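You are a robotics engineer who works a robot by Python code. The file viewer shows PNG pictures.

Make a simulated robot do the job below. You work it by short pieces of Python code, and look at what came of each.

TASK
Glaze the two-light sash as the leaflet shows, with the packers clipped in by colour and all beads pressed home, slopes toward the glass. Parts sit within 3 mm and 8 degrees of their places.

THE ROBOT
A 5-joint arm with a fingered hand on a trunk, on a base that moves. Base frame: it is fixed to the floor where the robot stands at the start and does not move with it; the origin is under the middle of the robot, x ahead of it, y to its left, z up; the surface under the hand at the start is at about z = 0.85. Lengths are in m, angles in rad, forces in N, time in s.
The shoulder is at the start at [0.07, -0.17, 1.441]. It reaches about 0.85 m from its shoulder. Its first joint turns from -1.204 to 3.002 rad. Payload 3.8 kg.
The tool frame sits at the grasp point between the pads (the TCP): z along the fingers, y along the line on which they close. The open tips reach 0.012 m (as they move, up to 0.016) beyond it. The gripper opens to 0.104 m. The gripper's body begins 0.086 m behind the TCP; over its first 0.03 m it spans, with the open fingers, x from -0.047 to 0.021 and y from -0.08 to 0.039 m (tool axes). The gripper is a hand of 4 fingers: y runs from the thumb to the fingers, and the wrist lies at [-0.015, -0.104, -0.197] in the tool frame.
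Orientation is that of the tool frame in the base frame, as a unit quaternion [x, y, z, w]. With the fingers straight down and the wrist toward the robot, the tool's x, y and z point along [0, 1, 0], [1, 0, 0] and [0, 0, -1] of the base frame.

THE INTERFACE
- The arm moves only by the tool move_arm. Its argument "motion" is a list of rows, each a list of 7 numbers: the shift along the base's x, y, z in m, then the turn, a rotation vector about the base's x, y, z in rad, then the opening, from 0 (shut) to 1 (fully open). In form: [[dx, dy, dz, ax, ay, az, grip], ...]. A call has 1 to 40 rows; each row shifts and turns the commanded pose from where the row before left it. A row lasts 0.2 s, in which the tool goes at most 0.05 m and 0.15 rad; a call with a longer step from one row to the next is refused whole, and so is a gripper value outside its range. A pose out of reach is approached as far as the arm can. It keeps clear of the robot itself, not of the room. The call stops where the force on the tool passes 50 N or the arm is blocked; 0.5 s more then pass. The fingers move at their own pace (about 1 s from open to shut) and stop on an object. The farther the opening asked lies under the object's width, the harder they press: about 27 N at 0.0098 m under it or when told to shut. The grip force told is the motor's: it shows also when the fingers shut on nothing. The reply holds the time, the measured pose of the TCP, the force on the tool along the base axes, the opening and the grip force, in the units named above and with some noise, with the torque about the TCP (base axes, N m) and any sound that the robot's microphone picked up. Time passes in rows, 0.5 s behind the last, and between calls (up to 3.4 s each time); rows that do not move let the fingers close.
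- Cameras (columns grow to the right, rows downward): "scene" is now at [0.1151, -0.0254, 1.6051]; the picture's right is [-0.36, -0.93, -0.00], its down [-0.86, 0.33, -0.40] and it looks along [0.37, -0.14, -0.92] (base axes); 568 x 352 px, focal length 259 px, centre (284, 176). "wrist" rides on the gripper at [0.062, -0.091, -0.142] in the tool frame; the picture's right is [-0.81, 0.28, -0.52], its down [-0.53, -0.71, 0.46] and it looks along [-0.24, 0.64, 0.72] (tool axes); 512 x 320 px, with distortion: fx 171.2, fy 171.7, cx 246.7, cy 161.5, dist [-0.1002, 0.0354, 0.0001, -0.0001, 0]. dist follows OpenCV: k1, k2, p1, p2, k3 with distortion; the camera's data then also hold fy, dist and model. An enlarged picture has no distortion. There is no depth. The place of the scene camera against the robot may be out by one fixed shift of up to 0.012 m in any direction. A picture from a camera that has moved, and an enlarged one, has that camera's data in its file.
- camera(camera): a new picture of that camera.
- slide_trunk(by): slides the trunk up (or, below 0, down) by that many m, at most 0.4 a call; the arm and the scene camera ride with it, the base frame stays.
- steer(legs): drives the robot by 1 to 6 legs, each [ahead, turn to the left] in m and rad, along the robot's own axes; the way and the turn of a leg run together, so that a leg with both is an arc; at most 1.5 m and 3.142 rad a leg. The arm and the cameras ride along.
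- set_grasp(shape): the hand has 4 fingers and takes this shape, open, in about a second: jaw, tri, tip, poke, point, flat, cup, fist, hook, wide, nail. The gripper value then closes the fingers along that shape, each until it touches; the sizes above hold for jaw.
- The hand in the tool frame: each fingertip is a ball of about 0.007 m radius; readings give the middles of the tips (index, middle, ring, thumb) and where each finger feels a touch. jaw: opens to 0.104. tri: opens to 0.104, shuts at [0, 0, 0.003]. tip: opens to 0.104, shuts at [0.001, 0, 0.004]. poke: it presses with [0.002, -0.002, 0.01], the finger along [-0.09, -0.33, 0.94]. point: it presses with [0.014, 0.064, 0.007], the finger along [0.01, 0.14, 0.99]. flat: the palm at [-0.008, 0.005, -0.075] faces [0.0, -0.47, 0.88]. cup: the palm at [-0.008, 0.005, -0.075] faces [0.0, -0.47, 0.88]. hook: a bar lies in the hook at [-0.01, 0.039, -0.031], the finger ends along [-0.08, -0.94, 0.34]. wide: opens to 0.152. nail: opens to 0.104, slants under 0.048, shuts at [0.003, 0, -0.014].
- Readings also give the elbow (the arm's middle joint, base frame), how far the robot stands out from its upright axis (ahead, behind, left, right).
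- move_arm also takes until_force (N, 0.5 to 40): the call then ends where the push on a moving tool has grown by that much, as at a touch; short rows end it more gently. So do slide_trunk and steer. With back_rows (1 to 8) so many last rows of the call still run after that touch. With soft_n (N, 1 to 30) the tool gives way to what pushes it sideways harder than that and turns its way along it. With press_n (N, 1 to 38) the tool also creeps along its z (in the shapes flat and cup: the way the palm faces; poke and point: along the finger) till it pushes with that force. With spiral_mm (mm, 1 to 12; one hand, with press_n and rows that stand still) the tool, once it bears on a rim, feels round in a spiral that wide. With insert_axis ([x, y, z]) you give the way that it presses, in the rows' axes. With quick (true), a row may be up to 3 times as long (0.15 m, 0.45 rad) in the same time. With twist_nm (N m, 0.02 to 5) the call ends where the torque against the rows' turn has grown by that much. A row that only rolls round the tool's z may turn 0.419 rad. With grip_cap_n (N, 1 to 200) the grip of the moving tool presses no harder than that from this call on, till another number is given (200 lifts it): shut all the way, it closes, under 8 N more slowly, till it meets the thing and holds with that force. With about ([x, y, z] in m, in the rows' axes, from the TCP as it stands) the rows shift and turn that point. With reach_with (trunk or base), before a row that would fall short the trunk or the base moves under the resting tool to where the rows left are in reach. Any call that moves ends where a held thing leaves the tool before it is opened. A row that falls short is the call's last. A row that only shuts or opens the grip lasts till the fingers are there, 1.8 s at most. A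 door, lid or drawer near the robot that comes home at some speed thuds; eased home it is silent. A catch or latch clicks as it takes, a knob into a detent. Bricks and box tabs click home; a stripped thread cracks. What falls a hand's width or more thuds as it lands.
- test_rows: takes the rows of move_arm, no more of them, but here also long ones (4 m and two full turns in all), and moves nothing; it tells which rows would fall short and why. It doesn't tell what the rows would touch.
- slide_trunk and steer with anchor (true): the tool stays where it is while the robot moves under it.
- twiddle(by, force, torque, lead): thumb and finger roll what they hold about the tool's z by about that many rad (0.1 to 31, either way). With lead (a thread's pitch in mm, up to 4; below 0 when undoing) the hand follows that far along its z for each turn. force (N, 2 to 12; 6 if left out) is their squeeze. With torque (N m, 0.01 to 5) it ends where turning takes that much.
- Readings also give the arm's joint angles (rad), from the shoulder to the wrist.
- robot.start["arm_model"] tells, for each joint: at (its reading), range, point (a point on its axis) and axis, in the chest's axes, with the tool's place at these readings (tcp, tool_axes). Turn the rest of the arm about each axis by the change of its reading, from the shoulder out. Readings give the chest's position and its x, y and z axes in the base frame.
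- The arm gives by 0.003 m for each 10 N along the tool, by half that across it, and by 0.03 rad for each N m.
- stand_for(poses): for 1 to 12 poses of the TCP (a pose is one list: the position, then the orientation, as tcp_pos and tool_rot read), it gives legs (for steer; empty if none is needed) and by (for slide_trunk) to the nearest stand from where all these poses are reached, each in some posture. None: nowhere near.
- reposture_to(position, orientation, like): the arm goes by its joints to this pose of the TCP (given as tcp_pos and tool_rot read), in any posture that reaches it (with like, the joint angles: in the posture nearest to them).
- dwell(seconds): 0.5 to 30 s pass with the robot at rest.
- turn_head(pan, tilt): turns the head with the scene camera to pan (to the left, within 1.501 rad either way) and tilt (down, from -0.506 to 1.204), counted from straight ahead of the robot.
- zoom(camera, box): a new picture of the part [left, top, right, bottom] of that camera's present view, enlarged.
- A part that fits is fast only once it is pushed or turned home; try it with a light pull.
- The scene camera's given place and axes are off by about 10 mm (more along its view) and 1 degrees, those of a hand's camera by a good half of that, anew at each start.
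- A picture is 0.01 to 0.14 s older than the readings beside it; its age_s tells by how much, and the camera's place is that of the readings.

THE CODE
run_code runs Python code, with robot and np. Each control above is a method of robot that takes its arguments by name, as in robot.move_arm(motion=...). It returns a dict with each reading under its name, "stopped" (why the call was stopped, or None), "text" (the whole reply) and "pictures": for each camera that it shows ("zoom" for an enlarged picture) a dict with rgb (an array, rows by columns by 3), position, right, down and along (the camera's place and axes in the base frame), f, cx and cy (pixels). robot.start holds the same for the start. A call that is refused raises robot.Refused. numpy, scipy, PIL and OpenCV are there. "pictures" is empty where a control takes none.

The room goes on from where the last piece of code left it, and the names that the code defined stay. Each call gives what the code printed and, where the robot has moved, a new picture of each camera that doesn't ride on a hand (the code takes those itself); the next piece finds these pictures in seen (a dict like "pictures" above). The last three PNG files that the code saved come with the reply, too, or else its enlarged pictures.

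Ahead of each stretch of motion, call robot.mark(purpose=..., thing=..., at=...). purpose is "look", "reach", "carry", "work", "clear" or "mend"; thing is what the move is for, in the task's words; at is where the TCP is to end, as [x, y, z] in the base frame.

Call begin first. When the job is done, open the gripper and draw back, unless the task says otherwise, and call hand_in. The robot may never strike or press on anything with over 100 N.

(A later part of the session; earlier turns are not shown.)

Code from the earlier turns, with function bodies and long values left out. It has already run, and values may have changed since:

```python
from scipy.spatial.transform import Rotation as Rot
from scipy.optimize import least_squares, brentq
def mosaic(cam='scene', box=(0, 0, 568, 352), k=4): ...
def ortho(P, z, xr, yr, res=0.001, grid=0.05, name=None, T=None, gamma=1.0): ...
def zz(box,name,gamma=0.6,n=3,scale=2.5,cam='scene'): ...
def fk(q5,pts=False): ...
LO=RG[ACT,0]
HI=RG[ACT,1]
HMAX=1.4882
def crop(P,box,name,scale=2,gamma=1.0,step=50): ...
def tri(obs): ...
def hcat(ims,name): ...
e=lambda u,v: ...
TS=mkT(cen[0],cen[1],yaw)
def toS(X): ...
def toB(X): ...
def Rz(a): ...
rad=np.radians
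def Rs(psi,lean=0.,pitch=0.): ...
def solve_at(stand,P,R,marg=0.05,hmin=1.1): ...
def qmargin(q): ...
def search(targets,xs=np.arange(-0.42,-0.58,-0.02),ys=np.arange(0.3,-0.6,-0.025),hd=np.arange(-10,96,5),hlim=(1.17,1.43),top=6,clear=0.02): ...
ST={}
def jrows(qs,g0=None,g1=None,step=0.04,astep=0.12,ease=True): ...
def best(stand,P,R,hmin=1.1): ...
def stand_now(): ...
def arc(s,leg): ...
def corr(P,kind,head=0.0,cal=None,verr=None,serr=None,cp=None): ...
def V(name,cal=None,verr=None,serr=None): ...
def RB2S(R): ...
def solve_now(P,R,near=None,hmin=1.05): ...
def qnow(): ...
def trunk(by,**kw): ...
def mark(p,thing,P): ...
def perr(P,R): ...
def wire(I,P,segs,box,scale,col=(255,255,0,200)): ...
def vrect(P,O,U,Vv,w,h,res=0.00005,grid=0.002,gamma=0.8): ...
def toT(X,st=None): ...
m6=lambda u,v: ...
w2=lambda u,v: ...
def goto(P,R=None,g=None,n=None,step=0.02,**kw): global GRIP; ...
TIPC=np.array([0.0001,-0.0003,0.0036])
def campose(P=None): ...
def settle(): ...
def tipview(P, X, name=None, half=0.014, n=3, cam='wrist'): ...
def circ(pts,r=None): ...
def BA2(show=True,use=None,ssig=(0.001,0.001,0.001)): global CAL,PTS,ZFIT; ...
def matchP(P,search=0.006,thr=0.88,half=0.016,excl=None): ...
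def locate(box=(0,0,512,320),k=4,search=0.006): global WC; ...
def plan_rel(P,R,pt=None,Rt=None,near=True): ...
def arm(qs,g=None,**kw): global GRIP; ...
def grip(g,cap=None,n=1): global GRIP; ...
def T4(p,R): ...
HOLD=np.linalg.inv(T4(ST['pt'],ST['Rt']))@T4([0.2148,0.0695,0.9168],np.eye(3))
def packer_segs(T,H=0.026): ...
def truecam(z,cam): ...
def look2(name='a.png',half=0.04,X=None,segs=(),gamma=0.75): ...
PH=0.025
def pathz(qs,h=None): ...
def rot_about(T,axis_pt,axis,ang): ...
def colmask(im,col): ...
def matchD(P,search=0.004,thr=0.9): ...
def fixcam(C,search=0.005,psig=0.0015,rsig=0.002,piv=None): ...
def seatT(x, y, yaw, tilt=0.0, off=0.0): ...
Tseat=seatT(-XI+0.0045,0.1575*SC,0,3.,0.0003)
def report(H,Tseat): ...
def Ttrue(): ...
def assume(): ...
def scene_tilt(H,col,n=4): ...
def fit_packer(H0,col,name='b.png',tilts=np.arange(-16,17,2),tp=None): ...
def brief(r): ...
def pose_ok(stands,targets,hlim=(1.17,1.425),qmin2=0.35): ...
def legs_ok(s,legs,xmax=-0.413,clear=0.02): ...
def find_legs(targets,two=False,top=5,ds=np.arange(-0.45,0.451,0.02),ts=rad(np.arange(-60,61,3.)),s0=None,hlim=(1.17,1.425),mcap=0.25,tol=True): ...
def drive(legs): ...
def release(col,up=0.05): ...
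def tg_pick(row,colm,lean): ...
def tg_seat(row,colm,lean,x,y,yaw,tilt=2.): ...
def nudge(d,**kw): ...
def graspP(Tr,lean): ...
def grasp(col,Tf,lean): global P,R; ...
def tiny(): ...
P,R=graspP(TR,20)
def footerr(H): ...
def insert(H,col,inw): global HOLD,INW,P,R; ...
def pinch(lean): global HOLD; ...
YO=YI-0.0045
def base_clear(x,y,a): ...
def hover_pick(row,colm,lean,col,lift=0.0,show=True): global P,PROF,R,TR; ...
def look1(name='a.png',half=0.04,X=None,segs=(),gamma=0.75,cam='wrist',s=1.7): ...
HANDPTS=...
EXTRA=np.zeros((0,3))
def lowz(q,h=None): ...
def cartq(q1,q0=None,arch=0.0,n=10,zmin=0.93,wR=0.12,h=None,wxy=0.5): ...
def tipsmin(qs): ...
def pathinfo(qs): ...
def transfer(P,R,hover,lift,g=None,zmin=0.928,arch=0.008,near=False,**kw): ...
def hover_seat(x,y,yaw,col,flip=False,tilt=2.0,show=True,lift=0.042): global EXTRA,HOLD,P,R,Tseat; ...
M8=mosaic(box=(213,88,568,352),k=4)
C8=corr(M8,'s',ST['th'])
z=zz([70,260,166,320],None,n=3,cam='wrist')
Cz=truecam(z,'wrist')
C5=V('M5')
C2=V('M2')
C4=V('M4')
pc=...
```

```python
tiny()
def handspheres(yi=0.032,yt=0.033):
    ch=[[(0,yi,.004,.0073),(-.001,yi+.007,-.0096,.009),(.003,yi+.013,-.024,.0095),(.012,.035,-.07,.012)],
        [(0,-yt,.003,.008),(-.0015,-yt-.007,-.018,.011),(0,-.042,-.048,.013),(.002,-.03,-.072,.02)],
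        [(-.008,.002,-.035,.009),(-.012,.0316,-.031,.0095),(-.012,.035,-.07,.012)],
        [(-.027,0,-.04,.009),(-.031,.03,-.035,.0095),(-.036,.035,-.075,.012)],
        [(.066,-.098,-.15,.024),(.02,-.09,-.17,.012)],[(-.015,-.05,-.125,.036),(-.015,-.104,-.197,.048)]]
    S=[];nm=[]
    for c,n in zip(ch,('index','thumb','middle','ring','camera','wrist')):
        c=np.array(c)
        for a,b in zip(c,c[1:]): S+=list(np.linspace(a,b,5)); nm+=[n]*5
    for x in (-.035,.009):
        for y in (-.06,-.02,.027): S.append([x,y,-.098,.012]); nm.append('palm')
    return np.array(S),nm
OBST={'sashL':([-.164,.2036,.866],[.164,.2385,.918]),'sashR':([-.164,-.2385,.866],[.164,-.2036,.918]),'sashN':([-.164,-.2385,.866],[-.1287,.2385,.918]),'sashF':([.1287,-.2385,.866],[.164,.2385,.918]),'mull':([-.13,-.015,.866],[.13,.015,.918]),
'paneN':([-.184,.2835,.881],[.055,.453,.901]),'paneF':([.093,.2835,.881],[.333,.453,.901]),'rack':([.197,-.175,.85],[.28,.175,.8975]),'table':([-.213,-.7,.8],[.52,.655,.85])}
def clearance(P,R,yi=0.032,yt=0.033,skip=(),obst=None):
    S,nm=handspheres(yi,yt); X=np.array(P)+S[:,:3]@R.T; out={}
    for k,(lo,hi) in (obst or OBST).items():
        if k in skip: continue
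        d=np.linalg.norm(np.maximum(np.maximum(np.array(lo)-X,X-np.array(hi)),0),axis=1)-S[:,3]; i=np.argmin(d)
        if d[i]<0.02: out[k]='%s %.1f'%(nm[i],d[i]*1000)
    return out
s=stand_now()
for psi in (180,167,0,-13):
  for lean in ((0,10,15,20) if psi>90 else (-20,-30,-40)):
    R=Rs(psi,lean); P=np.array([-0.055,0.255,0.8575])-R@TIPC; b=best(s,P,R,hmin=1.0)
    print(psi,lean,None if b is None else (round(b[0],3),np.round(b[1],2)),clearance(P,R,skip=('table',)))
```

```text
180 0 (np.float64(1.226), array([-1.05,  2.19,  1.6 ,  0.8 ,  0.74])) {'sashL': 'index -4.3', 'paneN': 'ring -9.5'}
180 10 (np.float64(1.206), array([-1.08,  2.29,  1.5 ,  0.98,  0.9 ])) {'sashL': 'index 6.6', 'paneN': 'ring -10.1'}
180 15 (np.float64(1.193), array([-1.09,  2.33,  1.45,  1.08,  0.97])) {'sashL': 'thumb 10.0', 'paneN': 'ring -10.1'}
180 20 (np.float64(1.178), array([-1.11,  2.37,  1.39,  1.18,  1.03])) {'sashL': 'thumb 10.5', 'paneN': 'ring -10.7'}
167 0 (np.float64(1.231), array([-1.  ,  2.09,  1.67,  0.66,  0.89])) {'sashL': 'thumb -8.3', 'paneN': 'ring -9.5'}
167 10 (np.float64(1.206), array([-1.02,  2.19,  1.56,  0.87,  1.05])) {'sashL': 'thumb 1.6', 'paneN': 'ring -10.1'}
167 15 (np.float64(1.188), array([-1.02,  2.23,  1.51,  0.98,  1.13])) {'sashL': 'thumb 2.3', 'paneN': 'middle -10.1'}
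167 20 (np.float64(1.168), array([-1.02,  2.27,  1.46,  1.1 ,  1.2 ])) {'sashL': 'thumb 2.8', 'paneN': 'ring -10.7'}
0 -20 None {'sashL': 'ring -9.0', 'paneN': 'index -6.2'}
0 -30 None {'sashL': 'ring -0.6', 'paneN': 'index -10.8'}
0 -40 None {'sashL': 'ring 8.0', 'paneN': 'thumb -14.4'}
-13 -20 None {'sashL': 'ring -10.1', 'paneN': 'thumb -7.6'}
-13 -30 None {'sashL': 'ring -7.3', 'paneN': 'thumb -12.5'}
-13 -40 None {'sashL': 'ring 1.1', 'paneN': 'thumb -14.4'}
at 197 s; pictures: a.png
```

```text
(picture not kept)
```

```python
tiny(); R=Rs(180,15); P=np.array([-0.064,0.261,0.897]); assume()
q,dh=plan_rel(P,R,near=False); print(q,dh)
mark('mend','green packer',P)
transfer(P,R,0.045,0.0,g=0.55,zmin=0.925,arch=0.015)
locate((0,0,360,320))
z=tipview(None,toB([-0.055,0.245,0.857]),cam='wrist',half=0.05,n=3); Cz=truecam(z,'wrist')
hcat([crop(Cz,(0,0,999,999),None,1.7,0.7,0),vrect(Cz,[-0.055,0.25,0.857],[0,-1,0],[1,0,0],0.07,0.08,res=0.00015,grid=0.005,gamma=0.7)],'a.png')
```

```text
[-1.0662  2.353   1.4756  1.069   0.9939] -0.14359487877787847
  path: rows 22, lowest 0.945, highest TCP 1.042, most tilt 21 deg +0.000
t 201.6 [-0.0665  0.26    1.0417] F [0.3, -0.3, -0.3] w 0.0571 ff 0 h 1.3641
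t 203.3 [-0.0667  0.2586  0.9452] F [0.1, 0.2, 0.7] w 0.0571 ff 0 h 1.2691
true TCP [-0.0655  0.2593  0.9445] n 116 med 0.03, fix mm [ 0.3  0.5 -0.8] mrad [-0.4  0.  -2.3] sd [0.4 0.1 0.5]
at 203 s; pictures: scene, a.png
```

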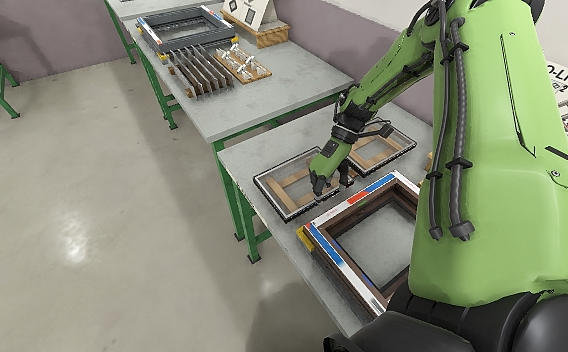

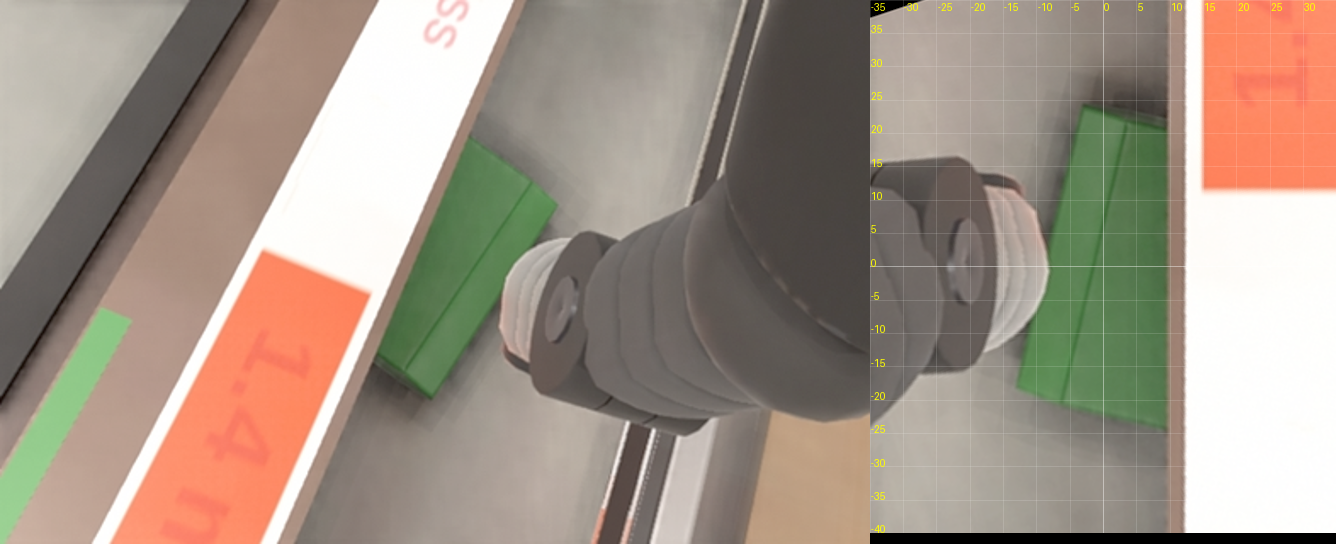

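```python
def ikpos(d,q0=None,Rdes=None,w=(1,1,1)):
    """joints for a shift d (sash frame) of the TCP, the orientation as near as can be"""
    q0=ST['q'] if q0 is None else q0; p0,R0_=fk(ST['q']); A=ST['cR'].T@TS[:3,:3]; p1=p0+A@np.array(d,float)
    R1=R0_ if Rdes is None else A@Rdes@ST['Rt'].T@A.T@R0_
    return least_squares(lambda q:np.r_[(fk(q)[0]-p1)*100,(A.T@Rot.from_matrix(fk(q)[1]@R1.T).as_rotvec())*w],np.clip(q0,LO+.011,HI-.011),bounds=(LO+.01,HI-.01)).x
def predict(q,dz=0):
    p0,R0_=fk(ST['q']); p,R_=fk(q); A=ST['cR'].T@TS[:3,:3]
    return ST['pt']+A.T@(p-p0)+[0,0,dz],A.T@R_@R0_.T@A@ST['Rt']
def slide(d,n=None,w=(1,1,1),Rdes=None,step=0.012,**kw):
    n=n or max(1,int(np.ceil(np.linalg.norm(d)/0.01))); qs=[]; q=ST['q']
    for k in range(1,n+1): q=ikpos(np.array(d)*k/n,q,w=w,Rdes=Rdes if k==n else None); qs.append(q)
    return arm(qs,step=step,**kw)
tiny()
q=ikpos([0,0.046,0],w=(1,1,5)); Pn,Rn=predict(q,-0.048); print(Pn,np.degrees(Rot.from_matrix(Rn@ST['Rt'].T).as_rotvec()),clearance(ST['pt']-[0,0,.048],ST['Rt'],.036,.036))
mark('mend','near pane',Pn)
trunk(0.8965-ST['pt'][2],until_force=4); assume()
r=slide([0,0.046,0],w=(1,1,5),until_force=15); print(r.get('touch')); locate((0,0,360,320))
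M8=mosaic(box=(213,88,497,264),k=4); C8=corr(M8,'s',ST['th']); ortho(C8,0.901,(-0.22,0.36),(0.2,0.52),res=0.0007,grid=0.02,name='a.png',T=TS,gamma=0.8);
```

```text
[-0.0655  0.3053  0.8966] [ 3.1209 -9.7722  0.072 ] {'sashL': 'thumb 11.8', 'sashN': 'index 18.8', 'paneN': 'thumb 11.3'}
t 206.8 [-0.0673  0.2589  0.8967] F [0.2, -0.1, 0.0] w 0.0571 ff 0 h 1.2213
t 209.3 [-0.0673  0.3031  0.8993] F [-1.4, -6.0, 1.4] w 0.0572 ff 0 h 1.2177
[[-0.0038, 0.0413, -0.0097], None, None, [-0.0073, -0.0361, 0.0032]]
true TCP [-0.0658  0.3041  0.8975] n 74 med 0.04, fix mm [ 1.3  0.2 -1. ] mrad [ 0.5 -0.6 -1.7] sd [0.3 0.2 0.4]
at 209 s; pictures: scene, a.png
```

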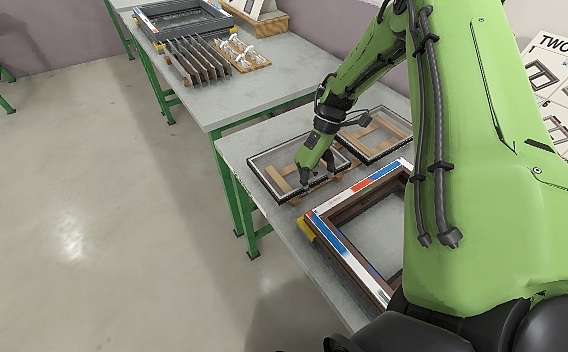

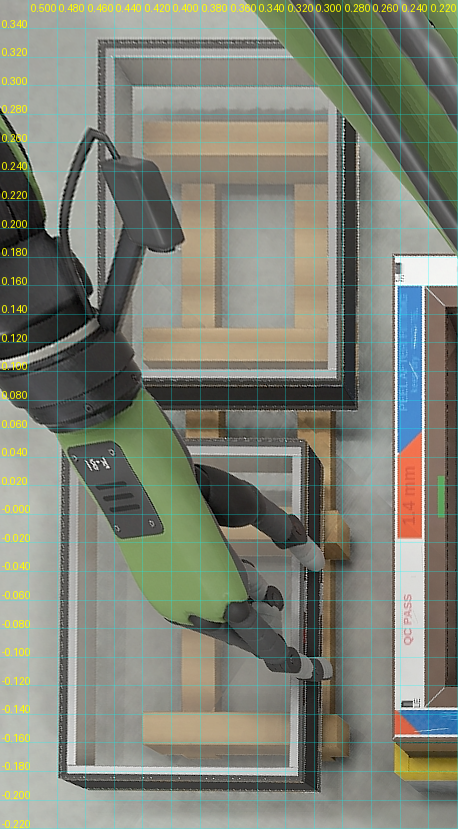

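```python
OBST['paneN']=([-.186,.309,.881],[.055,.48,.901]); OBST['bear1']=([-.015,.298,.85],[.02,.44,.881]); OBST['bear2']=([-.163,.298,.85],[-.13,.44,.881])
def checkpath(qs,yi,yt,dz=0,skip=()):
    _,QQ=jrows([ST['q']]+list(qs),step=0.01,ease=False); worst={}
    for q in QQ:
        for k,v in clearance(*predict(q,dz),yi,yt,skip=skip).items():
            if k not in worst or float(v.split()[1])<float(worst[k].split()[1]): worst[k]=v
    return worst
tiny(); R=Rs(180,15); P=np.array([-0.055,0.2485,0.8642])-R@TIPC
q,dh=plan_rel(P,R); print(dh,predict(q)[0],checkpath([q],.03,.03),clearance(P,R,.016,.016))
assert dh<-0.003
mark('mend','green packer',P)
arm([q],g=0.17,step=0.02); print(ST['fingertips']); locate((0,0,360,320)); print(ST['pt']-P)
look1(X=[-0.055,0.25,0.857],half=0.04);
```

```text
-0.010682287936963242 [-0.0552  0.2495  0.8783] {'paneN': 'index -7.2', 'bear1': 'thumb 15.0', 'sashL': 'thumb 2.2', 'table': 'index 17.2'} {'sashL': 'thumb 2.3', 'paneN': 'ring 6.3', 'table': 'index 6.5'}
t 210.7 [-0.0545  0.25    0.8791] F [0.2, 0.3, -0.6] w 0.0212 ff 9 h 1.2180
[[0.0025, 0.0088, 0.002], [-0.0087, -0.0038, -0.0489], [-0.0253, -0.0075, -0.0558], [0.0001, -0.0131, 0.0012]]
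true TCP [-0.0542  0.2509  0.8772] n 104 med 0.03, fix mm [ 0.9  0.1 -1.3] mrad [ 0.1  0.1 -0.8] sd [0.5 0.1 0.4]
[0.0011 0.0014 0.0096]
at 211 s; pictures: scene, a.png
```

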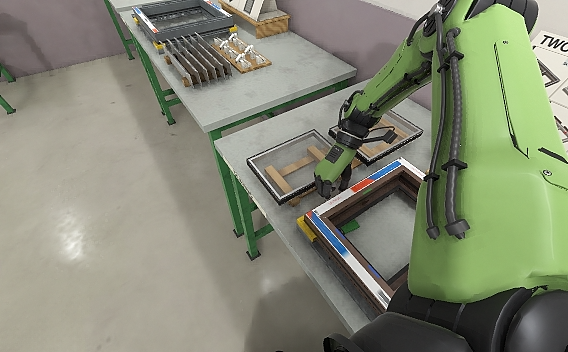

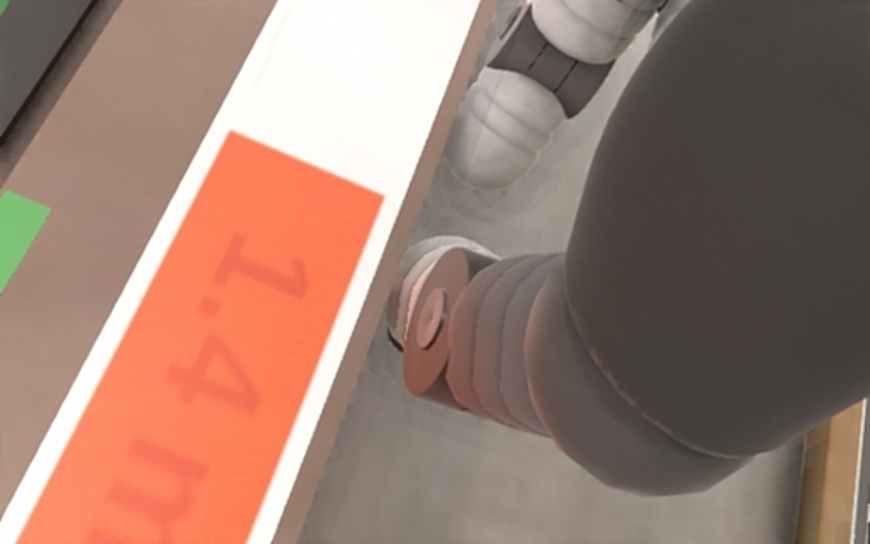

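```python
print(ST['text'][:420])
z=zz([310,195,400,251],None,n=3); C=corr(z,'s',ST['th']); Cz=C
hcat([crop(C,(0,0,999,999),None,1.7,0.7,0),vrect(C,[-0.04,0.14,0.857],[0,-1,0],[1,0,0],0.12,0.16,res=0.00025,grid=0.01,gamma=0.7),vrect(WC,[-0.04,0.14,0.857],[0,-1,0],[1,0,0],0.12,0.16,res=0.00025,grid=0.01,gamma=0.7)],'a.png')
```

```text
time_s: 210.7
tcp_pos: [0.3768, 0.1207, 0.8791]
tool_rot: [-0.623, 0.772, -0.084, -0.1]
contact_force: [0.2, 0.3, -0.6]
torque: [-0.03, 0.0, 0.02]
gripper_width: 0.0212
finger_force: 9.4
shape: tip
fingertips: [[0.0025, 0.0088, 0.002], [-0.0087, -0.0038, -0.0489], [-0.0253, -0.0075, -0.0558], [0.0001, -0.0131, 0.0012]]
joint angles: [-1.11, 2.332, 0.0, 1.452, 0.0, 1.059, 0.956]
elbow: [0.4055, 0.0187, 1.2952]
joints
at 211 s; pictures: a.png
```

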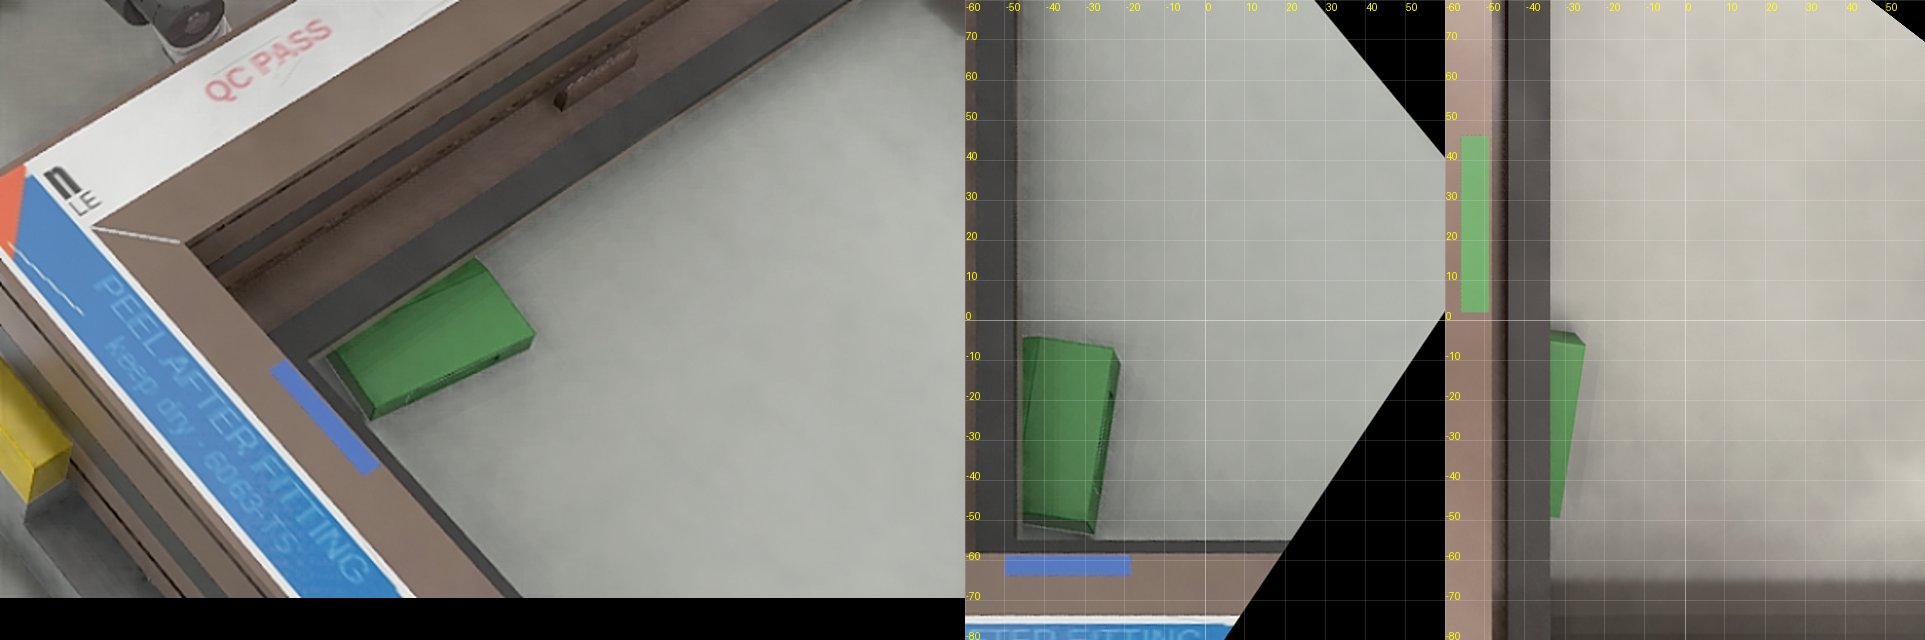

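```python
tiny()
OBST.update({'ledgeLL':([-.13,.181,.866],[.13,.204,.881]),'ledgeLR':([-.13,.015,.866],[.13,.038,.881]),'ledgeN':([-.13,-.2,.866],[-.106,.2,.881]),'ledgeF':([.106,-.2,.866],[.13,.2,.881]),'blue':([-.128,.135,.87],[-.1207,.179,.903]),'blue2':([-.128,.039,.87],[-.1207,.084,.903])})
s=stand_now(); print(s)
def test(nm,Pb,R,yi,skip=('table',),s=None):
    P=np.array(Pb)-R@TIPC; b=best(s or stand_now(),P,R,hmin=1.0)
    print(nm,None if b is None else (round(float(b[0]),3),np.round(b[1],2)),clearance(P,R,yi,yi,skip=skip))
for psi,lean,pitch in ((0,0,0),(0,10,0),(-8,10,0),(20,10,0),(45,0,0),(90,0,0)): test('drag %d %d'%(psi,lean),[-0.064,0.171,0.864],Rs(psi,lean),0.016)
for psi in (20,45,70,90): test('mid %d'%psi,[0.0,0.14,0.864],Rs(psi,0),0.016)
for lean in (-40,-45,-50,-55): test('pick %d'%lean,[0.07,0.135,0.857],Rs(90,lean),0.035,skip=())
for lean in (37,42,47,52): test('place %d'%lean,[0.0,0.196,0.893],Rs(0,lean),0.03,skip=())
for lean in (37,47): test('placeLR %d'%lean,[0.0,0.0225,0.893],Rs(180,lean),0.03,skip=())
```

```text
(np.float64(-0.43643049729618216), np.float64(-0.11388476006650303), np.float64(1.5183260485491656))
drag 0 0 None {'sashL': 'index 13.0', 'sashN': 'thumb 10.0', 'ledgeLL': 'index 0.5', 'ledgeN': 'thumb 7.4', 'blue': 'thumb 6.6'}
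drag 0 10 None {'sashN': 'thumb 10.0', 'ledgeLL': 'thumb 2.3', 'ledgeN': 'thumb 7.0', 'blue': 'thumb 6.1'}
drag -8 10 None {'sashN': 'thumb 9.1', 'ledgeLL': 'thumb 0.1', 'ledgeN': 'thumb 6.5', 'blue': 'thumb 5.4'}
drag 20 10 (1.278, array([-0.58,  0.83,  2.4 , -1.57,  1.79])) {'sashL': 'index 12.2', 'sashN': 'thumb 15.6', 'ledgeLL': 'index -4.8', 'ledgeN': 'thumb 10.1', 'blue': 'thumb 10.8'}
drag 45 0 None {'sashL': 'index -6.2', 'ledgeLL': 'index -9.1', 'ledgeN': 'thumb 14.9', 'blue': 'thumb 17.1'}
drag 90 0 (1.323, array([-0.93,  1.34,  2.13, -0.53,  1.3 ])) {'sashL': 'middle -10.7', 'ledgeLL': 'index -9.1'}
mid 20 (1.357, array([-0.6 ,  0.81,  2.09, -1.39,  1.68])) {}
mid 45 None {'ledgeLL': 'index 11.6'}
mid 70 (1.384, array([-0.84,  1.05,  1.91, -0.54,  1.28])) {'sashL': 'index 18.3', 'ledgeLL': 'index 6.5'}
mid 90 (1.374, array([-0.94,  1.22,  1.84, -0.24,  1.18])) {'sashL': 'middle 19.3', 'ledgeLL': 'index 5.6'}
pick -40 None {'sashL': 'index 10.8', 'mull': 'camera 2.5', 'table': 'index -0.5', 'ledgeLL': 'index -9.5'}
pick -45 None {'sashL': 'index 10.8', 'sashN': 'camera 19.5', 'mull': 'camera -1.7', 'table': 'index -0.5', 'ledgeLL': 'index -9.5', 'ledgeLR': 'camera 14.0', 'ledgeN': 'camera 19.3', 'blue2': 'camera 15.0'}
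pick -50 None {'sashL': 'index 10.8', 'sashN': 'camera 14.7', 'mull': 'camera -1.7', 'table': 'thumb -0.5', 'ledgeLL': 'index -9.5', 'ledgeLR': 'camera 0.2', 'ledgeN': 'camera 5.0', 'blue2': 'camera 6.8'}
pick -55 None {'sashL': 'index 10.8', 'sashN': 'camera 11.1', 'mull': 'camera -1.7', 'table': 'thumb -0.6', 'ledgeLL': 'index -9.5', 'ledgeLR': 'camera -13.9', 'ledgeN': 'camera -8.0', 'blue2': 'camera 3.1'}
place 37 None {'sashL': 'thumb 0.0', 'ledgeLL': 'index 4.3'}
place 42 None {'sashL': 'thumb 0.1', 'ledgeLL': 'index 4.3'}
place 47 None {'sashL': 'index 0.1', 'ledgeLL': 'thumb 4.3'}
place 52 None {'sashL': 'index 0.0', 'ledgeLL': 'thumb 4.3'}
placeLR 37 None {'mull': 'thumb -0.1', 'ledgeLR': 'index 4.3'}
placeLR 47 None {'mull': 'index -0.0', 'ledgeLR': 'thumb 4.3'}
at 211 s; pictures: a.png
```

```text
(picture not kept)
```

```python
tiny()
def tg(Pb,R): return (np.array(Pb)-R@TIPC,R)
def srch(nm,T,**kw):
    print(nm,[clearance(p,R,.033,.033,skip=('table',)) for p,R in T]); return search(T,xs=np.arange(-0.42,-0.62,-0.025),ys=np.arange(0.35,-0.45,-0.04),hd=np.arange(30,96,8),top=2,hlim=(1.12,1.42),**kw)
srch('drag',[tg([-0.064,0.170,0.864],Rs(0,10)),tg([-0.02,0.12,0.864],Rs(0,10))]);
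for th in (15,25,35): srch('pick psi0 -%d'%th,[tg([-0.01,0.10,0.857],Rs(0,-th))]);
for th in (25,35,40): srch('pick psi90 -%d'%th,[tg([0.04,0.115,0.857],Rs(90,-th))]);
for l in (52,62): srch('place LL %d'%l,[tg([0,0.196,0.893],Rs(0,l))]);
for l in (65,80): srch('stand on mullion %d'%l,[tg([0.03,-0.008,0.934],Rs(0,l))]);
srch('repick on mullion',[tg([0.03,0,0.924],Rs(90,-60))]);
```

```text
drag [{'sashN': 'thumb 10.0', 'ledgeLL': 'thumb 3.3', 'ledgeN': 'thumb -6.4', 'blue': 'thumb 3.6'}, {}]
156 stands
  m 0.57 x -0.60 y -0.090 a 70 [1.33 1.41]
  m 0.57 x -0.60 y -0.170 a 78 [1.33 1.42]
pick psi0 -15 [{}]
273 stands
  m 1.00 x -0.60 y 0.310 a 30 [1.42]
  m 0.88 x -0.60 y 0.270 a 38 [1.41]
pick psi0 -25 [{}]
259 stands
  m 0.81 x -0.60 y 0.350 a 30 [1.35]
  m 0.78 x -0.60 y 0.310 a 38 [1.36]
pick psi0 -35 [{'sashL': 'camera 3.3', 'sashN': 'camera 10.4'}]
222 stands
  m 0.64 x -0.60 y 0.350 a 38 [1.31]
  m 0.63 x -0.60 y 0.310 a 46 [1.34]
pick psi90 -25 [{'ledgeLL': 'index 10.2'}]
542 stands
  m 0.59 x -0.42 y -0.250 a 94 [1.37]
  m 0.56 x -0.52 y -0.210 a 94 [1.42]
pick psi90 -35 [{'sashN': 'camera 13.9', 'mull': 'camera 3.1', 'ledgeLL': 'index 10.2'}]
382 stands
  m 0.99 x -0.47 y -0.330 a 86 [1.37]
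  m 0.99 x -0.50 y -0.290 a 86 [1.4]
pick psi90 -40 [{'sashN': 'camera 0.2', 'mull': 'camera -9.5', 'ledgeLL': 'index 10.2', 'blue2': 'camera 14.2'}]
340 stands
  m 1.00 x -0.52 y -0.330 a 86 [1.34]
  m 0.99 x -0.50 y -0.370 a 86 [1.3]
place LL 52 [{'sashL': 'index 0.0', 'ledgeLL': 'thumb 4.3'}]
229 stands
  m 1.03 x -0.60 y -0.290 a 78 [1.27]
  m 1.01 x -0.57 y -0.370 a 86 [1.23]
place LL 62 [{'sashL': 'index -0.0', 'sashN': 'wrist 13.2', 'mull': 'wrist 4.1', 'ledgeLL': 'thumb 4.2'}]
180 stands
  m 0.97 x -0.60 y -0.330 a 78 [1.19]
  m 0.92 x -0.60 y -0.290 a 70 [1.22]
stand on mullion 65 [{'mull': 'thumb 8.2'}]
210 stands
  m 0.91 x -0.55 y -0.210 a 54 [1.41]
  m 0.89 x -0.57 y -0.370 a 62 [1.35]
stand on mullion 80 [{'sashR': 'wrist -12.0', 'sashN': 'wrist 17.7', 'mull': 'thumb 7.8'}]
196 stands
  m 0.94 x -0.60 y -0.410 a 62 [1.23]
  m 0.94 x -0.60 y -0.250 a 54 [1.32]
repick on mullion [{'sashN': 'camera 1.7', 'mull': 'thumb 10.8'}]
105 stands
  m 0.70 x -0.60 y 0.070 a 38 [1.38]
  m 0.69 x -0.60 y 0.110 a 38 [1.42]
at 211 s; pictures: a.png
```

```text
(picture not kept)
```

```python
tiny()
DR=[tg([-0.064,0.170,0.864],Rs(0,10)),tg([-0.02,0.12,0.864],Rs(0,10))]
print('drag'); find_legs(DR,top=3,hlim=(1.12,1.40))
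print('drag+pick0'); a=find_legs(DR+[tg([-0.02,0.11,0.857],Rs(0,-28))],top=3,hlim=(1.12,1.40),two=True)
print('pick0'); find_legs([tg([-0.02,0.11,0.857],Rs(0,-28))],top=3,hlim=(1.12,1.40))
print('drag+rot+pick90'); find_legs(DR[:1]+[tg([0,0.13,0.864],Rs(45,0)),tg([0.04,0.115,0.864],Rs(90,0)),tg([0.04,0.115,0.857],Rs(90,-32))],top=3,hlim=(1.12,1.41),two=True)
print('place'); find_legs([tg([0,0.196,0.893],Rs(0,62))],top=3,hlim=(1.12,1.42))
```

```text
drag
  m 0.19 legs [(-0.01, 9)] -> -0.436 -0.124 96 [1.31 1.35]
  m 0.18 legs [(-0.03, 9)] -> -0.436 -0.144 96 [1.31 1.36]
  m 0.15 legs [(-0.05, 9)] -> -0.435 -0.164 96 [1.3  1.36]
drag+pick0
pick0
  m 0.20 legs [(0.19, 3)] -> -0.431 0.076 90 [1.37]
  m 0.16 legs [(0.17, 3)] -> -0.432 0.056 90 [1.37]
  m 0.16 legs [(0.21, 3)] -> -0.431 0.096 90 [1.37]
drag+rot+pick90
place
at 211 s; pictures: a.png
```

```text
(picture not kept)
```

```python
tiny()
kw=dict(xs=np.arange(-0.42,-0.66,-0.02),ys=np.arange(0.35,-0.45,-0.025),hd=np.arange(20,97,4),top=4,hlim=(1.12,1.41))
for th in (20,28):
    print('drag+pick0',th); rs=search(DR+[tg([-0.02,0.11,0.857],Rs(0,-th))],**kw)
    print(' nearest',[(round(r[0],2),round(r[1],2),round(r[2],2),r[3]) for r in sorted([r for r in rs if r[0]>0.15],key=lambda r:np.hypot(r[1]+.436,(r[2]+.114)*0.4))[:4]])
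print('drag with lean -10 + pick'); rs=search([tg([-0.064,0.168,0.864],Rs(0,-5)),tg([-0.02,0.11,0.864],Rs(0,-20)),tg([-0.02,0.11,0.857],Rs(0,-28))],**kw)
print(' nearest',[(round(r[0],2),round(r[1],2),round(r[2],2),r[3]) for r in sorted([r for r in rs if r[0]>0.15],key=lambda r:np.hypot(r[1]+.436,(r[2]+.114)*0.4))[:4]])
print('place62'); rs=search([tg([0,0.196,0.893],Rs(0,63))],**kw)
print(' nearest',[(round(r[0],2),round(r[1],2),round(r[2],2),r[3],np.round(r[4],2)) for r in sorted([r for r in rs if r[0]>0.2],key=lambda r:np.hypot(r[1]+.436,(r[2]+.114)*0.2))[:6]])
print('standup'); rs=search([tg([0.03,-0.008,0.934],Rs(0,63))],**kw)
print(' nearest',[(round(r[0],2),round(r[1],2),round(r[2],2),r[3],np.round(r[4],2)) for r in sorted([r for r in rs if r[0]>0.2],key=lambda r:np.hypot(r[1]+.436,(r[2]+.114)*0.2))[:6]])
```

```text
drag+pick0 20
379 stands
  m 0.42 x -0.58 y 0.050 a 68 [1.36 1.39 1.38]
  m 0.40 x -0.58 y 0.150 a 56 [1.35 1.39 1.36]
  m 0.40 x -0.58 y 0.025 a 72 [1.37 1.4  1.39]
  m 0.37 x -0.60 y 0.175 a 56 [1.36 1.4  1.39]
 nearest [(np.float64(0.17), np.float64(-0.44), np.float64(-0.15), np.int64(96)), (np.float64(0.17), np.float64(-0.46), np.float64(-0.13), np.int64(92)), (np.float64(0.23), np.float64(-0.46), np.float64(-0.1), np.int64(92)), (np.float64(0.17), np.float64(-0.46), np.float64(-0.2), np.int64(96))]
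drag+pick0 28
290 stands
  m 0.37 x -0.60 y 0.175 a 56 [1.36 1.4  1.34]
  m 0.33 x -0.58 y 0.225 a 48 [1.37 1.37 1.31]
  m 0.33 x -0.56 y 0.300 a 40 [1.39 1.38 1.31]
  m 0.32 x -0.58 y 0.275 a 44 [1.39 1.38 1.33]
 nearest [(np.float64(0.16), np.float64(-0.48), np.float64(-0.1), np.int64(92)), (np.float64(0.2), np.float64(-0.5), np.float64(-0.13), np.int64(92)), (np.float64(0.17), np.float64(-0.5), np.float64(-0.08), np.int64(88)), (np.float64(0.2), np.float64(-0.52), np.float64(-0.1), np.int64(88))]
drag with lean -10 + pick
401 stands
  m 0.53 x -0.58 y 0.250 a 48 [1.38 1.39 1.33]
  m 0.52 x -0.56 y 0.325 a 36 [1.4  1.37 1.31]
  m 0.50 x -0.56 y 0.300 a 40 [1.37 1.37 1.31]
  m 0.50 x -0.60 y 0.250 a 44 [1.4  1.38 1.31]
 nearest [(np.float64(0.16), np.float64(-0.46), np.float64(-0.0), np.int64(88)), (np.float64(0.2), np.float64(-0.48), np.float64(0.02), np.int64(84)), (np.float64(0.19), np.float64(-0.5), np.float64(0.02), np.int64(80)), (np.float64(0.15), np.float64(-0.5), np.float64(0.05), np.int64(76))]
place62
1100 stands
  m 1.02 x -0.58 y -0.400 a 80 [1.13]
  m 1.00 x -0.60 y -0.325 a 76 [1.2]
  m 1.00 x -0.62 y -0.250 a 72 [1.24]
  m 0.99 x -0.60 y -0.350 a 76 [1.19]
 nearest [(np.float64(0.32), np.float64(-0.44), np.float64(0.05), np.int64(44), array([1.27])), (np.float64(0.41), np.float64(-0.46), np.float64(-0.0), np.int64(48), array([1.28])), (np.float64(0.31), np.float64(-0.42), np.float64(0.05), np.int64(44), array([1.27])), (np.float64(0.7), np.float64(-0.46), np.float64(0.02), np.int64(48), array([1.36])), (np.float64(0.56), np.float64(-0.44), np.float64(0.07), np.int64(44), array([1.33])), (np.float64(0.31), np.float64(-0.46), np.float64(0.05), np.int64(44), array([1.25]))]
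standup
1363 stands
  m 0.99 x -0.60 y -0.400 a 68 [1.33]
  m 0.97 x -0.58 y -0.425 a 68 [1.3]
  m 0.94 x -0.58 y -0.375 a 64 [1.35]
  m 0.93 x -0.60 y -0.325 a 64 [1.32]
 nearest [(np.float64(0.58), np.float64(-0.44), np.float64(-0.13), np.int64(44), array([1.36])), (np.float64(0.4), np.float64(-0.44), np.float64(-0.1), np.int64(40), array([1.31])), (np.float64(0.35), np.float64(-0.44), np.float64(-0.15), np.int64(44), array([1.3])), (np.float64(0.56), np.float64(-0.44), np.float64(-0.08), np.int64(40), array([1.36])), (np.float64(0.29), np.float64(-0.44), np.float64(-0.08), np.int64(36), array([1.27])), (np.float64(0.55), np.float64(-0.44), np.float64(-0.05), np.int64(40), array([1.39]))]
at 211 s; pictures: a.png
```

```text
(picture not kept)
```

```python
tiny()
TA=[tg([-0.064,0.169,0.864],Rs(0,5)),tg([0.0,0.09,0.864],Rs(0,-10)),tg([0.0,0.09,0.857],Rs(0,-32))]; TB=[tg([0,0.196,0.893],Rs(0,60))]
print([clearance(p,R,.033,.033,skip=('table',)) for p,R in TA+TB])
rs=search(TA,xs=np.arange(-0.46,-0.62,-0.02),ys=np.arange(0.25,-0.25,-0.025),hd=np.arange(48,93,4),top=0,hlim=(1.12,1.41))
cand=sorted([r for r in rs if r[0]>0.24],key=lambda r:np.hypot(r[1]+.436,(r[2]+.114)*0.3))[:5]
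for r in cand:
    print('A m %.2f %.2f %.3f %d'%r[:4],np.round(r[4],2)); find_legs(TB,top=1,s0=(r[1],r[2],rad(r[3])),hlim=(1.12,1.42),mcap=0.4)
```

```text
[{'sashN': 'thumb 10.0', 'ledgeLL': 'index 4.1', 'ledgeN': 'thumb -6.2', 'blue': 'thumb 3.8'}, {}, {'sashL': 'camera 10.3'}, {'sashL': 'index 0.0', 'sashN': 'wrist 19.1', 'mull': 'wrist 10.4', 'ledgeLL': 'thumb 4.2'}]
20 stands
at 211 s; pictures: a.png
```

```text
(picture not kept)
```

```python
tiny()
for r in rs[:5]: print('m %.2f %.2f %.3f %d'%r[:4],np.round(r[4],2))
for p,R in TA: print([(round(float(h),2),np.round(q,2)) for h,q in solve_at((-0.54,0.0,rad(80)),p,R,marg=0,hmin=1.0)[0]])
TA=[tg([-0.064,0.169,0.864],Rs(0,5)),tg([-0.02,0.11,0.864],Rs(0,-10)),tg([-0.02,0.11,0.857],Rs(0,-30))]; TB=[tg([0,0.196,0.893],Rs(0,62))]
print([clearance(p,R,.033,.033,skip=('table',)) for p,R in TA+TB])
rs=search(TA,xs=np.arange(-0.46,-0.62,-0.02),ys=np.arange(0.3,-0.25,-0.025),hd=np.arange(40,93,4),top=0,hlim=(1.12,1.415))
cand=sorted([r for r in rs if r[0]>0.2],key=lambda r:np.hypot(r[1]+.436,(r[2]+.114)*0.3))[:5]
for r in cand:
    print('A m %.2f %.2f %.3f %d'%r[:4],np.round(r[4],2)); find_legs(TB,top=1,s0=(r[1],r[2],rad(r[3])),hlim=(1.12,1.42),mcap=0.4)
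```

```text
m 0.21 -0.54 0.175 52 [1.32 1.4  1.28]
m 0.15 -0.52 0.075 68 [1.31 1.4  1.32]
m 0.14 -0.52 0.100 64 [1.3  1.39 1.3 ]
m 0.13 -0.52 0.200 48 [1.29 1.38 1.26]
m 0.13 -0.52 0.125 60 [1.3  1.38 1.29]
[(1.36, array([-0.69,  0.86,  2.07, -1.38,  2.  ]))]
[]
[(1.39, array([-0.41,  0.73,  1.66, -1.68,  1.36]))]
[{'sashN': 'thumb 10.0', 'ledgeLL': 'index 4.1', 'ledgeN': 'thumb -6.2', 'blue': 'thumb 3.8'}, {}, {'sashL': 'camera 15.4', 'sashN': 'camera 16.9'}, {'sashL': 'index -0.0', 'sashN': 'wrist 13.2', 'mull': 'wrist 4.1', 'ledgeLL': 'thumb 4.2'}]
44 stands
A m 0.22 -0.54 0.100 68 [1.33 1.4  1.34]
  m 0.72 legs [(-0.01, -21)] -> -0.545 0.092 47 [1.35]
A m 0.30 -0.56 0.200 52 [1.33 1.4  1.3 ]
  m 0.70 legs [(-0.01, -6)] -> -0.567 0.192 46 [1.4]
A m 0.20 -0.56 0.225 44 [1.38 1.4  1.25]
  m 0.67 legs [(-0.01, 0)] -> -0.567 0.218 44 [1.39]
at 211 s; pictures: a.png
```

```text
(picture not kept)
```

```python
tiny()
TA=[tg([-0.064,0.169,0.864],Rs(0,5)),tg([-0.02,0.10,0.864],Rs(0,-22)),tg([-0.02,0.10,0.857],Rs(0,-31)),tg([0,0.196,0.893],Rs(0,61))]
rs=search(TA,xs=np.arange(-0.48,-0.64,-0.02),ys=np.arange(0.35,0.0,-0.02),hd=np.arange(30,70,3),top=8,hlim=(1.12,1.415))
def legs_to(goal,s0=None,n=60,xmax=-0.42):
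    s0=s0 or stand_now(); rng=np.random.default_rng(0); out=[]
    for k in range(n):
        nl=2+k%2; x0=np.c_[rng.uniform(-.3,.3,nl),rng.uniform(-1,1,nl)].ravel()
        def end(x):
            s=s0
            for l in x.reshape(-1,2): s=arc(s,l)
            return np.array(s)
        x=least_squares(lambda x:np.r_[(end(x)-goal)*[100,100,30],x*np.tile([1,0.25],nl)],x0).x; L=[tuple(l) for l in x.reshape(-1,2)]
        if np.abs(end(x)-goal).max()<0.003 and legs_ok(s0,L,xmax=xmax): out.append((sum(abs(d)+0.2*abs(t) for d,t in L)+0.04*nl,L))
    out.sort(key=lambda o:o[0]); print('  legs',[(round(float(d),3),round(float(np.degrees(t)))) for d,t in out[0][1]],'cost %.2f'%out[0][0]); return out[0][1]
r=rs[0]; L=legs_to((r[1],r[2],rad(r[3])))
```

```text
122 stands
  m 0.40 x -0.56 y 0.270 a 42 [1.39 1.35 1.29 1.4 ]
  m 0.39 x -0.54 y 0.330 a 36 [1.38 1.36 1.3  1.37]
  m 0.36 x -0.54 y 0.290 a 39 [1.34 1.34 1.28 1.39]
  m 0.32 x -0.58 y 0.310 a 42 [1.36 1.39 1.33 1.39]
  m 0.32 x -0.52 y 0.330 a 33 [1.34 1.33 1.27 1.36]
  m 0.31 x -0.56 y 0.350 a 36 [1.36 1.38 1.32 1.36]
  m 0.31 x -0.56 y 0.250 a 42 [1.4  1.34 1.27 1.39]
  m 0.30 x -0.54 y 0.350 a 33 [1.34 1.36 1.29 1.35]
Traceback (most recent call last):
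  File "code96", line 16, in <module>
    r=rs[0]; L=legs_to((r[1],r[2],rad(r[3])))
               ~~~~~~~^^^^^^^^^^^^^^^^^^^^^^^
  File "code96", line 15, in legs_to
    out.sort(key=lambda o:o[0]); print('  legs',[(round(float(d),3),round(float(np.degrees(t)))) for d,t in out[0][1]],'cost %.2f'%out[0][0]); return out[0][1]
                                                                                                            ~~~^^^
IndexError: list index out of range
at 211 s; pictures: a.png
```

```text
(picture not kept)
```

```python
w=robot.camera(camera='wrist')['pictures']['wrist']; C=corr(w,'w'); I=crop(C,(0,0,512,320),None,2.6,0.7,50)
s=stand_now(); sg=[]
def rb(x,y,z): return np.r_[np.array(s[:2])+Rz(s[2])[:2,:2]@[x,y],z]
for z in (0.85,):
    sg+=[(rb(a,b,z),rb(c_,d,z)) for (a,b),(c_,d) in (((0,-.1),(-.1,-.1)),((-.1,-.1),(-.2,-.1)),((0,-.1),(0.1,-.1)),((0,-.1),(0,0)),((-.1,-.1),(-.1,0)),((-.2,-.1),(-.2,0)))]
wire(I,C,sg,(0,0),2.6).save('a.png')
```

```text
at 211 s; pictures: a.png
```

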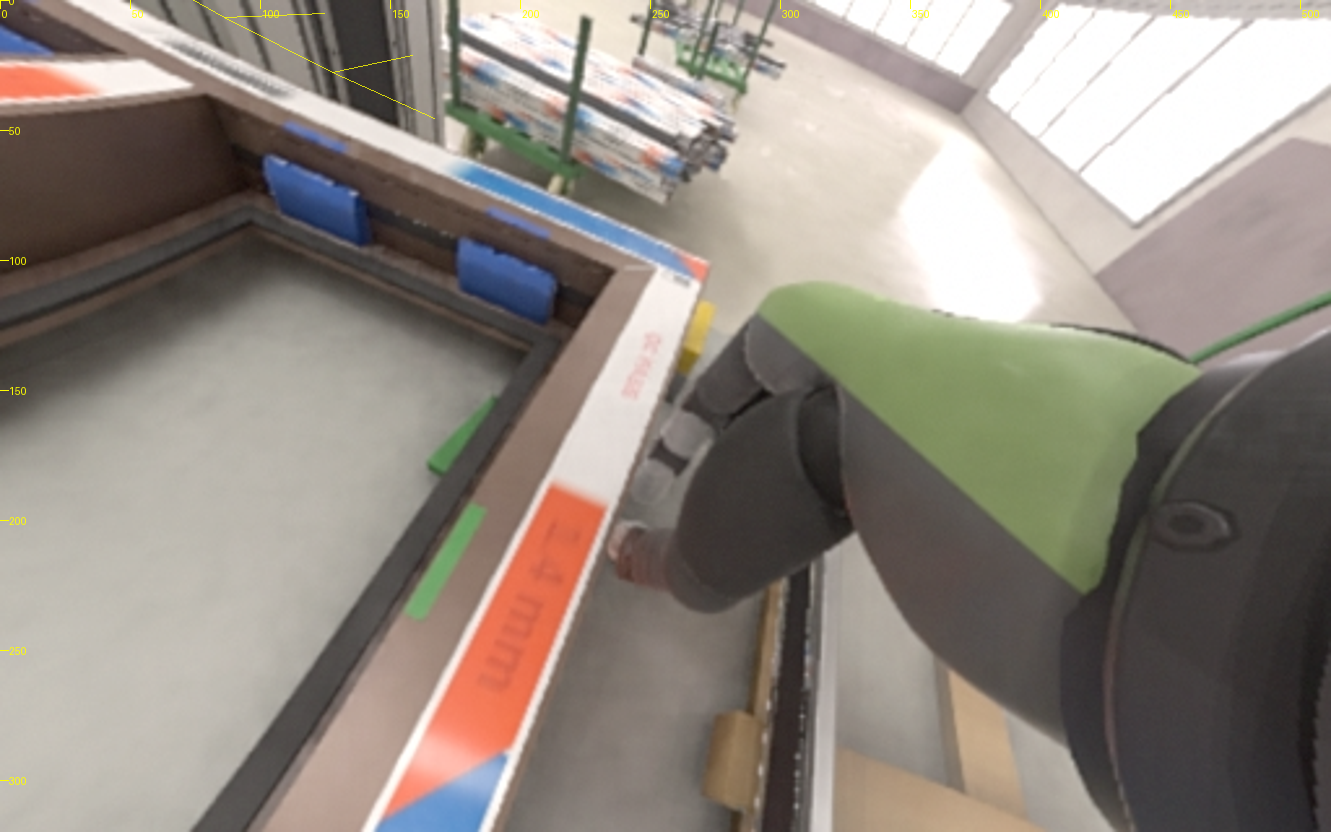

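```python
def legs_ok(s,legs,xmax=-0.413,clear=0.02):
    for lg in legs:
        for f in (0.25,0.5,0.75,1):
            u=arc(s,(lg[0]*f,lg[1]*f))
            if u[0]>max(xmax,s[0]) or base_clear(*u)<clear or u[2]>rad(130) or u[2]<rad(-30): return None
        s=u
    return s
tiny(); L=legs_to((-0.555,0.29,rad(40.5)))
P,R=tg([-0.066,0.171,0.864],Rs(0,5))
mark('mend','green packer',P)
trunk(0.24); drive(L); assume()
print([None if b is None else (round(float(b[0]),3),round(qmargin(b[1]),2)) for b in [best(stand_now(),p,r_) for p,r_ in TA]])
transfer(P,R,0.075,0.0,g=0.17,zmin=0.928,arch=0.02); locate((0,0,360,320)); print(ST['pt']-P)
z=tipview(None,toB([-0.06,0.17,0.857]),cam='wrist',half=0.05,n=3); Cz=truecam(z,'wrist'); z=tipview(None,toB([-0.06,0.17,0.857]),cam='scene',half=0.06,n=3); Cs=truecam(z,'scene')
hcat([vrect(c_,[-0.06,0.17,0.857],[0,-1,0],[1,0,0],0.07,0.09,res=0.00016,grid=0.005,gamma=0.7) for c_ in (Cz,Cs)],'a.png')
```

```text
legs [(0.205, 33), (0.229, -24), (-0.011, -55)] cost 0.95
t 214.0 [-0.0536  0.2511  1.1188] F [-0.2, -0.1, -0.4] w 0.0188 ff 0 h 1.4582
t 219.9 [-0.0288  0.2703  1.118 ] F [0.2, -0.1, 0.1] w 0.0191 ff 0 h 1.4577
  stand -0.557 0.294 40.5
[(1.391, np.float64(0.45)), (1.361, np.float64(0.6)), (1.3, np.float64(0.46)), (1.39, np.float64(0.62))]
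  path: rows 21, lowest 0.923, highest TCP 1.118, most tilt 15 deg +0.007
t 220.5 [-0.0284  0.2682  1.1246] F [-0.2, 0.1, 0.8] w 0.0191 ff 0 h 1.4638
t 225.1 [-0.0673  0.1697  0.942 ] F [0.3, 0.1, -0.9] w 0.0191 ff 0 h 1.4653
true TCP [-0.0651  0.1713  0.9405] n 102 med 0.05, fix mm [0.2 0.4 0.1] mrad [-0.5  0.2 -1.7] sd [0.1 0.1 0.3]
[0.0006 0.0007 0.073 ]
at 225 s; pictures: scene, a.png
```

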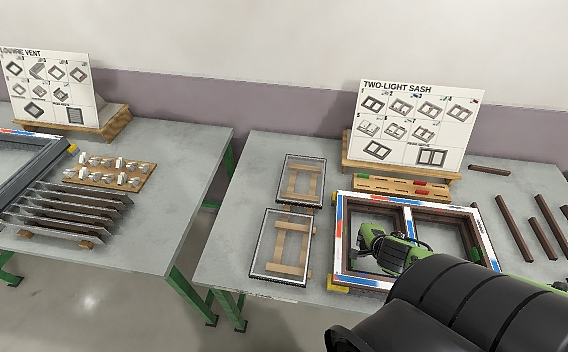

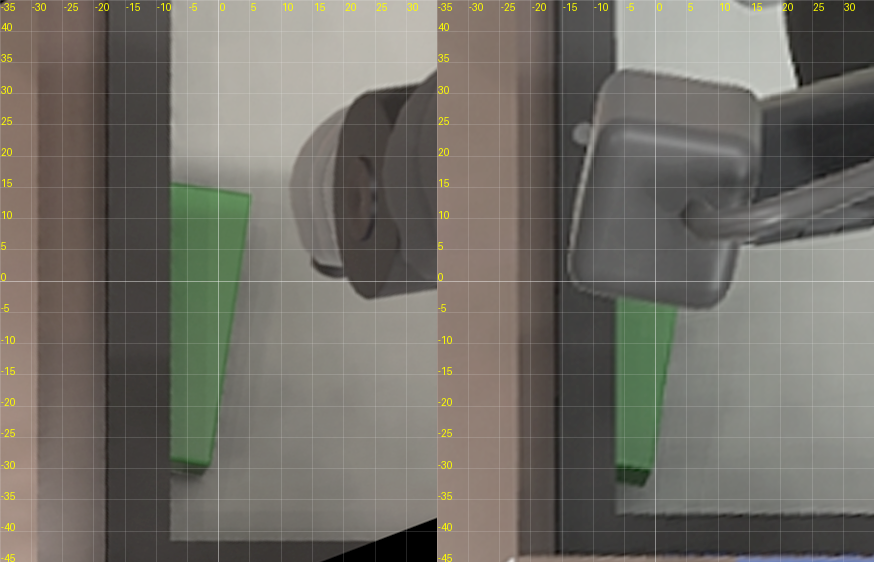

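```python
for k in ('ledgeLL','ledgeLR','ledgeN','ledgeF'): OBST[k][0][2]=0.874
tiny(); P,R=tg([-0.061,0.1725,0.864],Rs(-6,11)); print(clearance(P,R,.017,.017))
q,dh=plan_rel(P,R); print(dh,predict(q)[0]); assert predict(q)[0][2]>0.93
arm([q],step=0.015,astep=0.06); trunk(dh+0.02,until_force=3); locate((0,0,360,320)); print(ST['pt']-P)
assert ST['pt'][1]-P[1]<0.0012
r=trunk(-0.024,until_force=4); print(r.get('touch'),r['fingertips']); locate((0,0,360,320))
look1(X=[-0.06,0.172,0.857],half=0.035);
```

```text
{'sashN': 'thumb 12.2', 'table': 'index 6.3', 'ledgeLL': 'thumb -0.2', 'ledgeN': 'thumb 8.3', 'blue': 'thumb 7.8'}
Traceback (most recent call last):
  File "code99", line 4, in <module>
    q,dh=plan_rel(P,R); print(dh,predict(q)[0]); assert predict(q)[0][2]>0.93
         ~~~~~~~~^^^^^
  File "code42", line 8, in plan_rel
    if not k: raise RuntimeError('no IK')
              ^^^^^^^^^^^^^^^^^^^^^^^^^^^
RuntimeError: no IK
at 225 s; pictures: a.png
```

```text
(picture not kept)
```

```python
tiny(); print(ST['q'])
for psi in (-8,-4,0):
    for lean in (3,6,9):
        P,R=tg([-0.061,0.1715,0.864],Rs(psi,lean))
        try: q,dh=plan_rel(P,R); print(psi,lean,round(dh,3),np.round(q,2),clearance(P,R,.017,.017,skip=('table',))['ledgeLL'])
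        except RuntimeError: print(psi,lean,'no')
```

```text
[-0.698  0.859  1.943 -0.833  1.442]
-8 3 -0.088 [-0.65  0.85  2.01 -1.04  1.51] thumb -1.7
-8 6 -0.094 [-0.7   0.9   2.02 -0.97  1.61] thumb -0.9
-8 9 no
-4 3 -0.079 [-0.66  0.84  1.97 -0.95  1.44] thumb -0.2
-4 6 -0.083 [-0.7   0.89  1.97 -0.89  1.53] thumb 0.6
-4 9 no
0 3 -0.062 [-0.65  0.8   1.9  -0.86  1.35] index 1.0
0 6 -0.051 [-0.65  0.79  1.85 -0.76  1.37] thumb 2.0
0 9 -0.073 [-0.73  0.9   1.91 -0.73  1.53] thumb 2.6
at 225 s; pictures: a.png
```

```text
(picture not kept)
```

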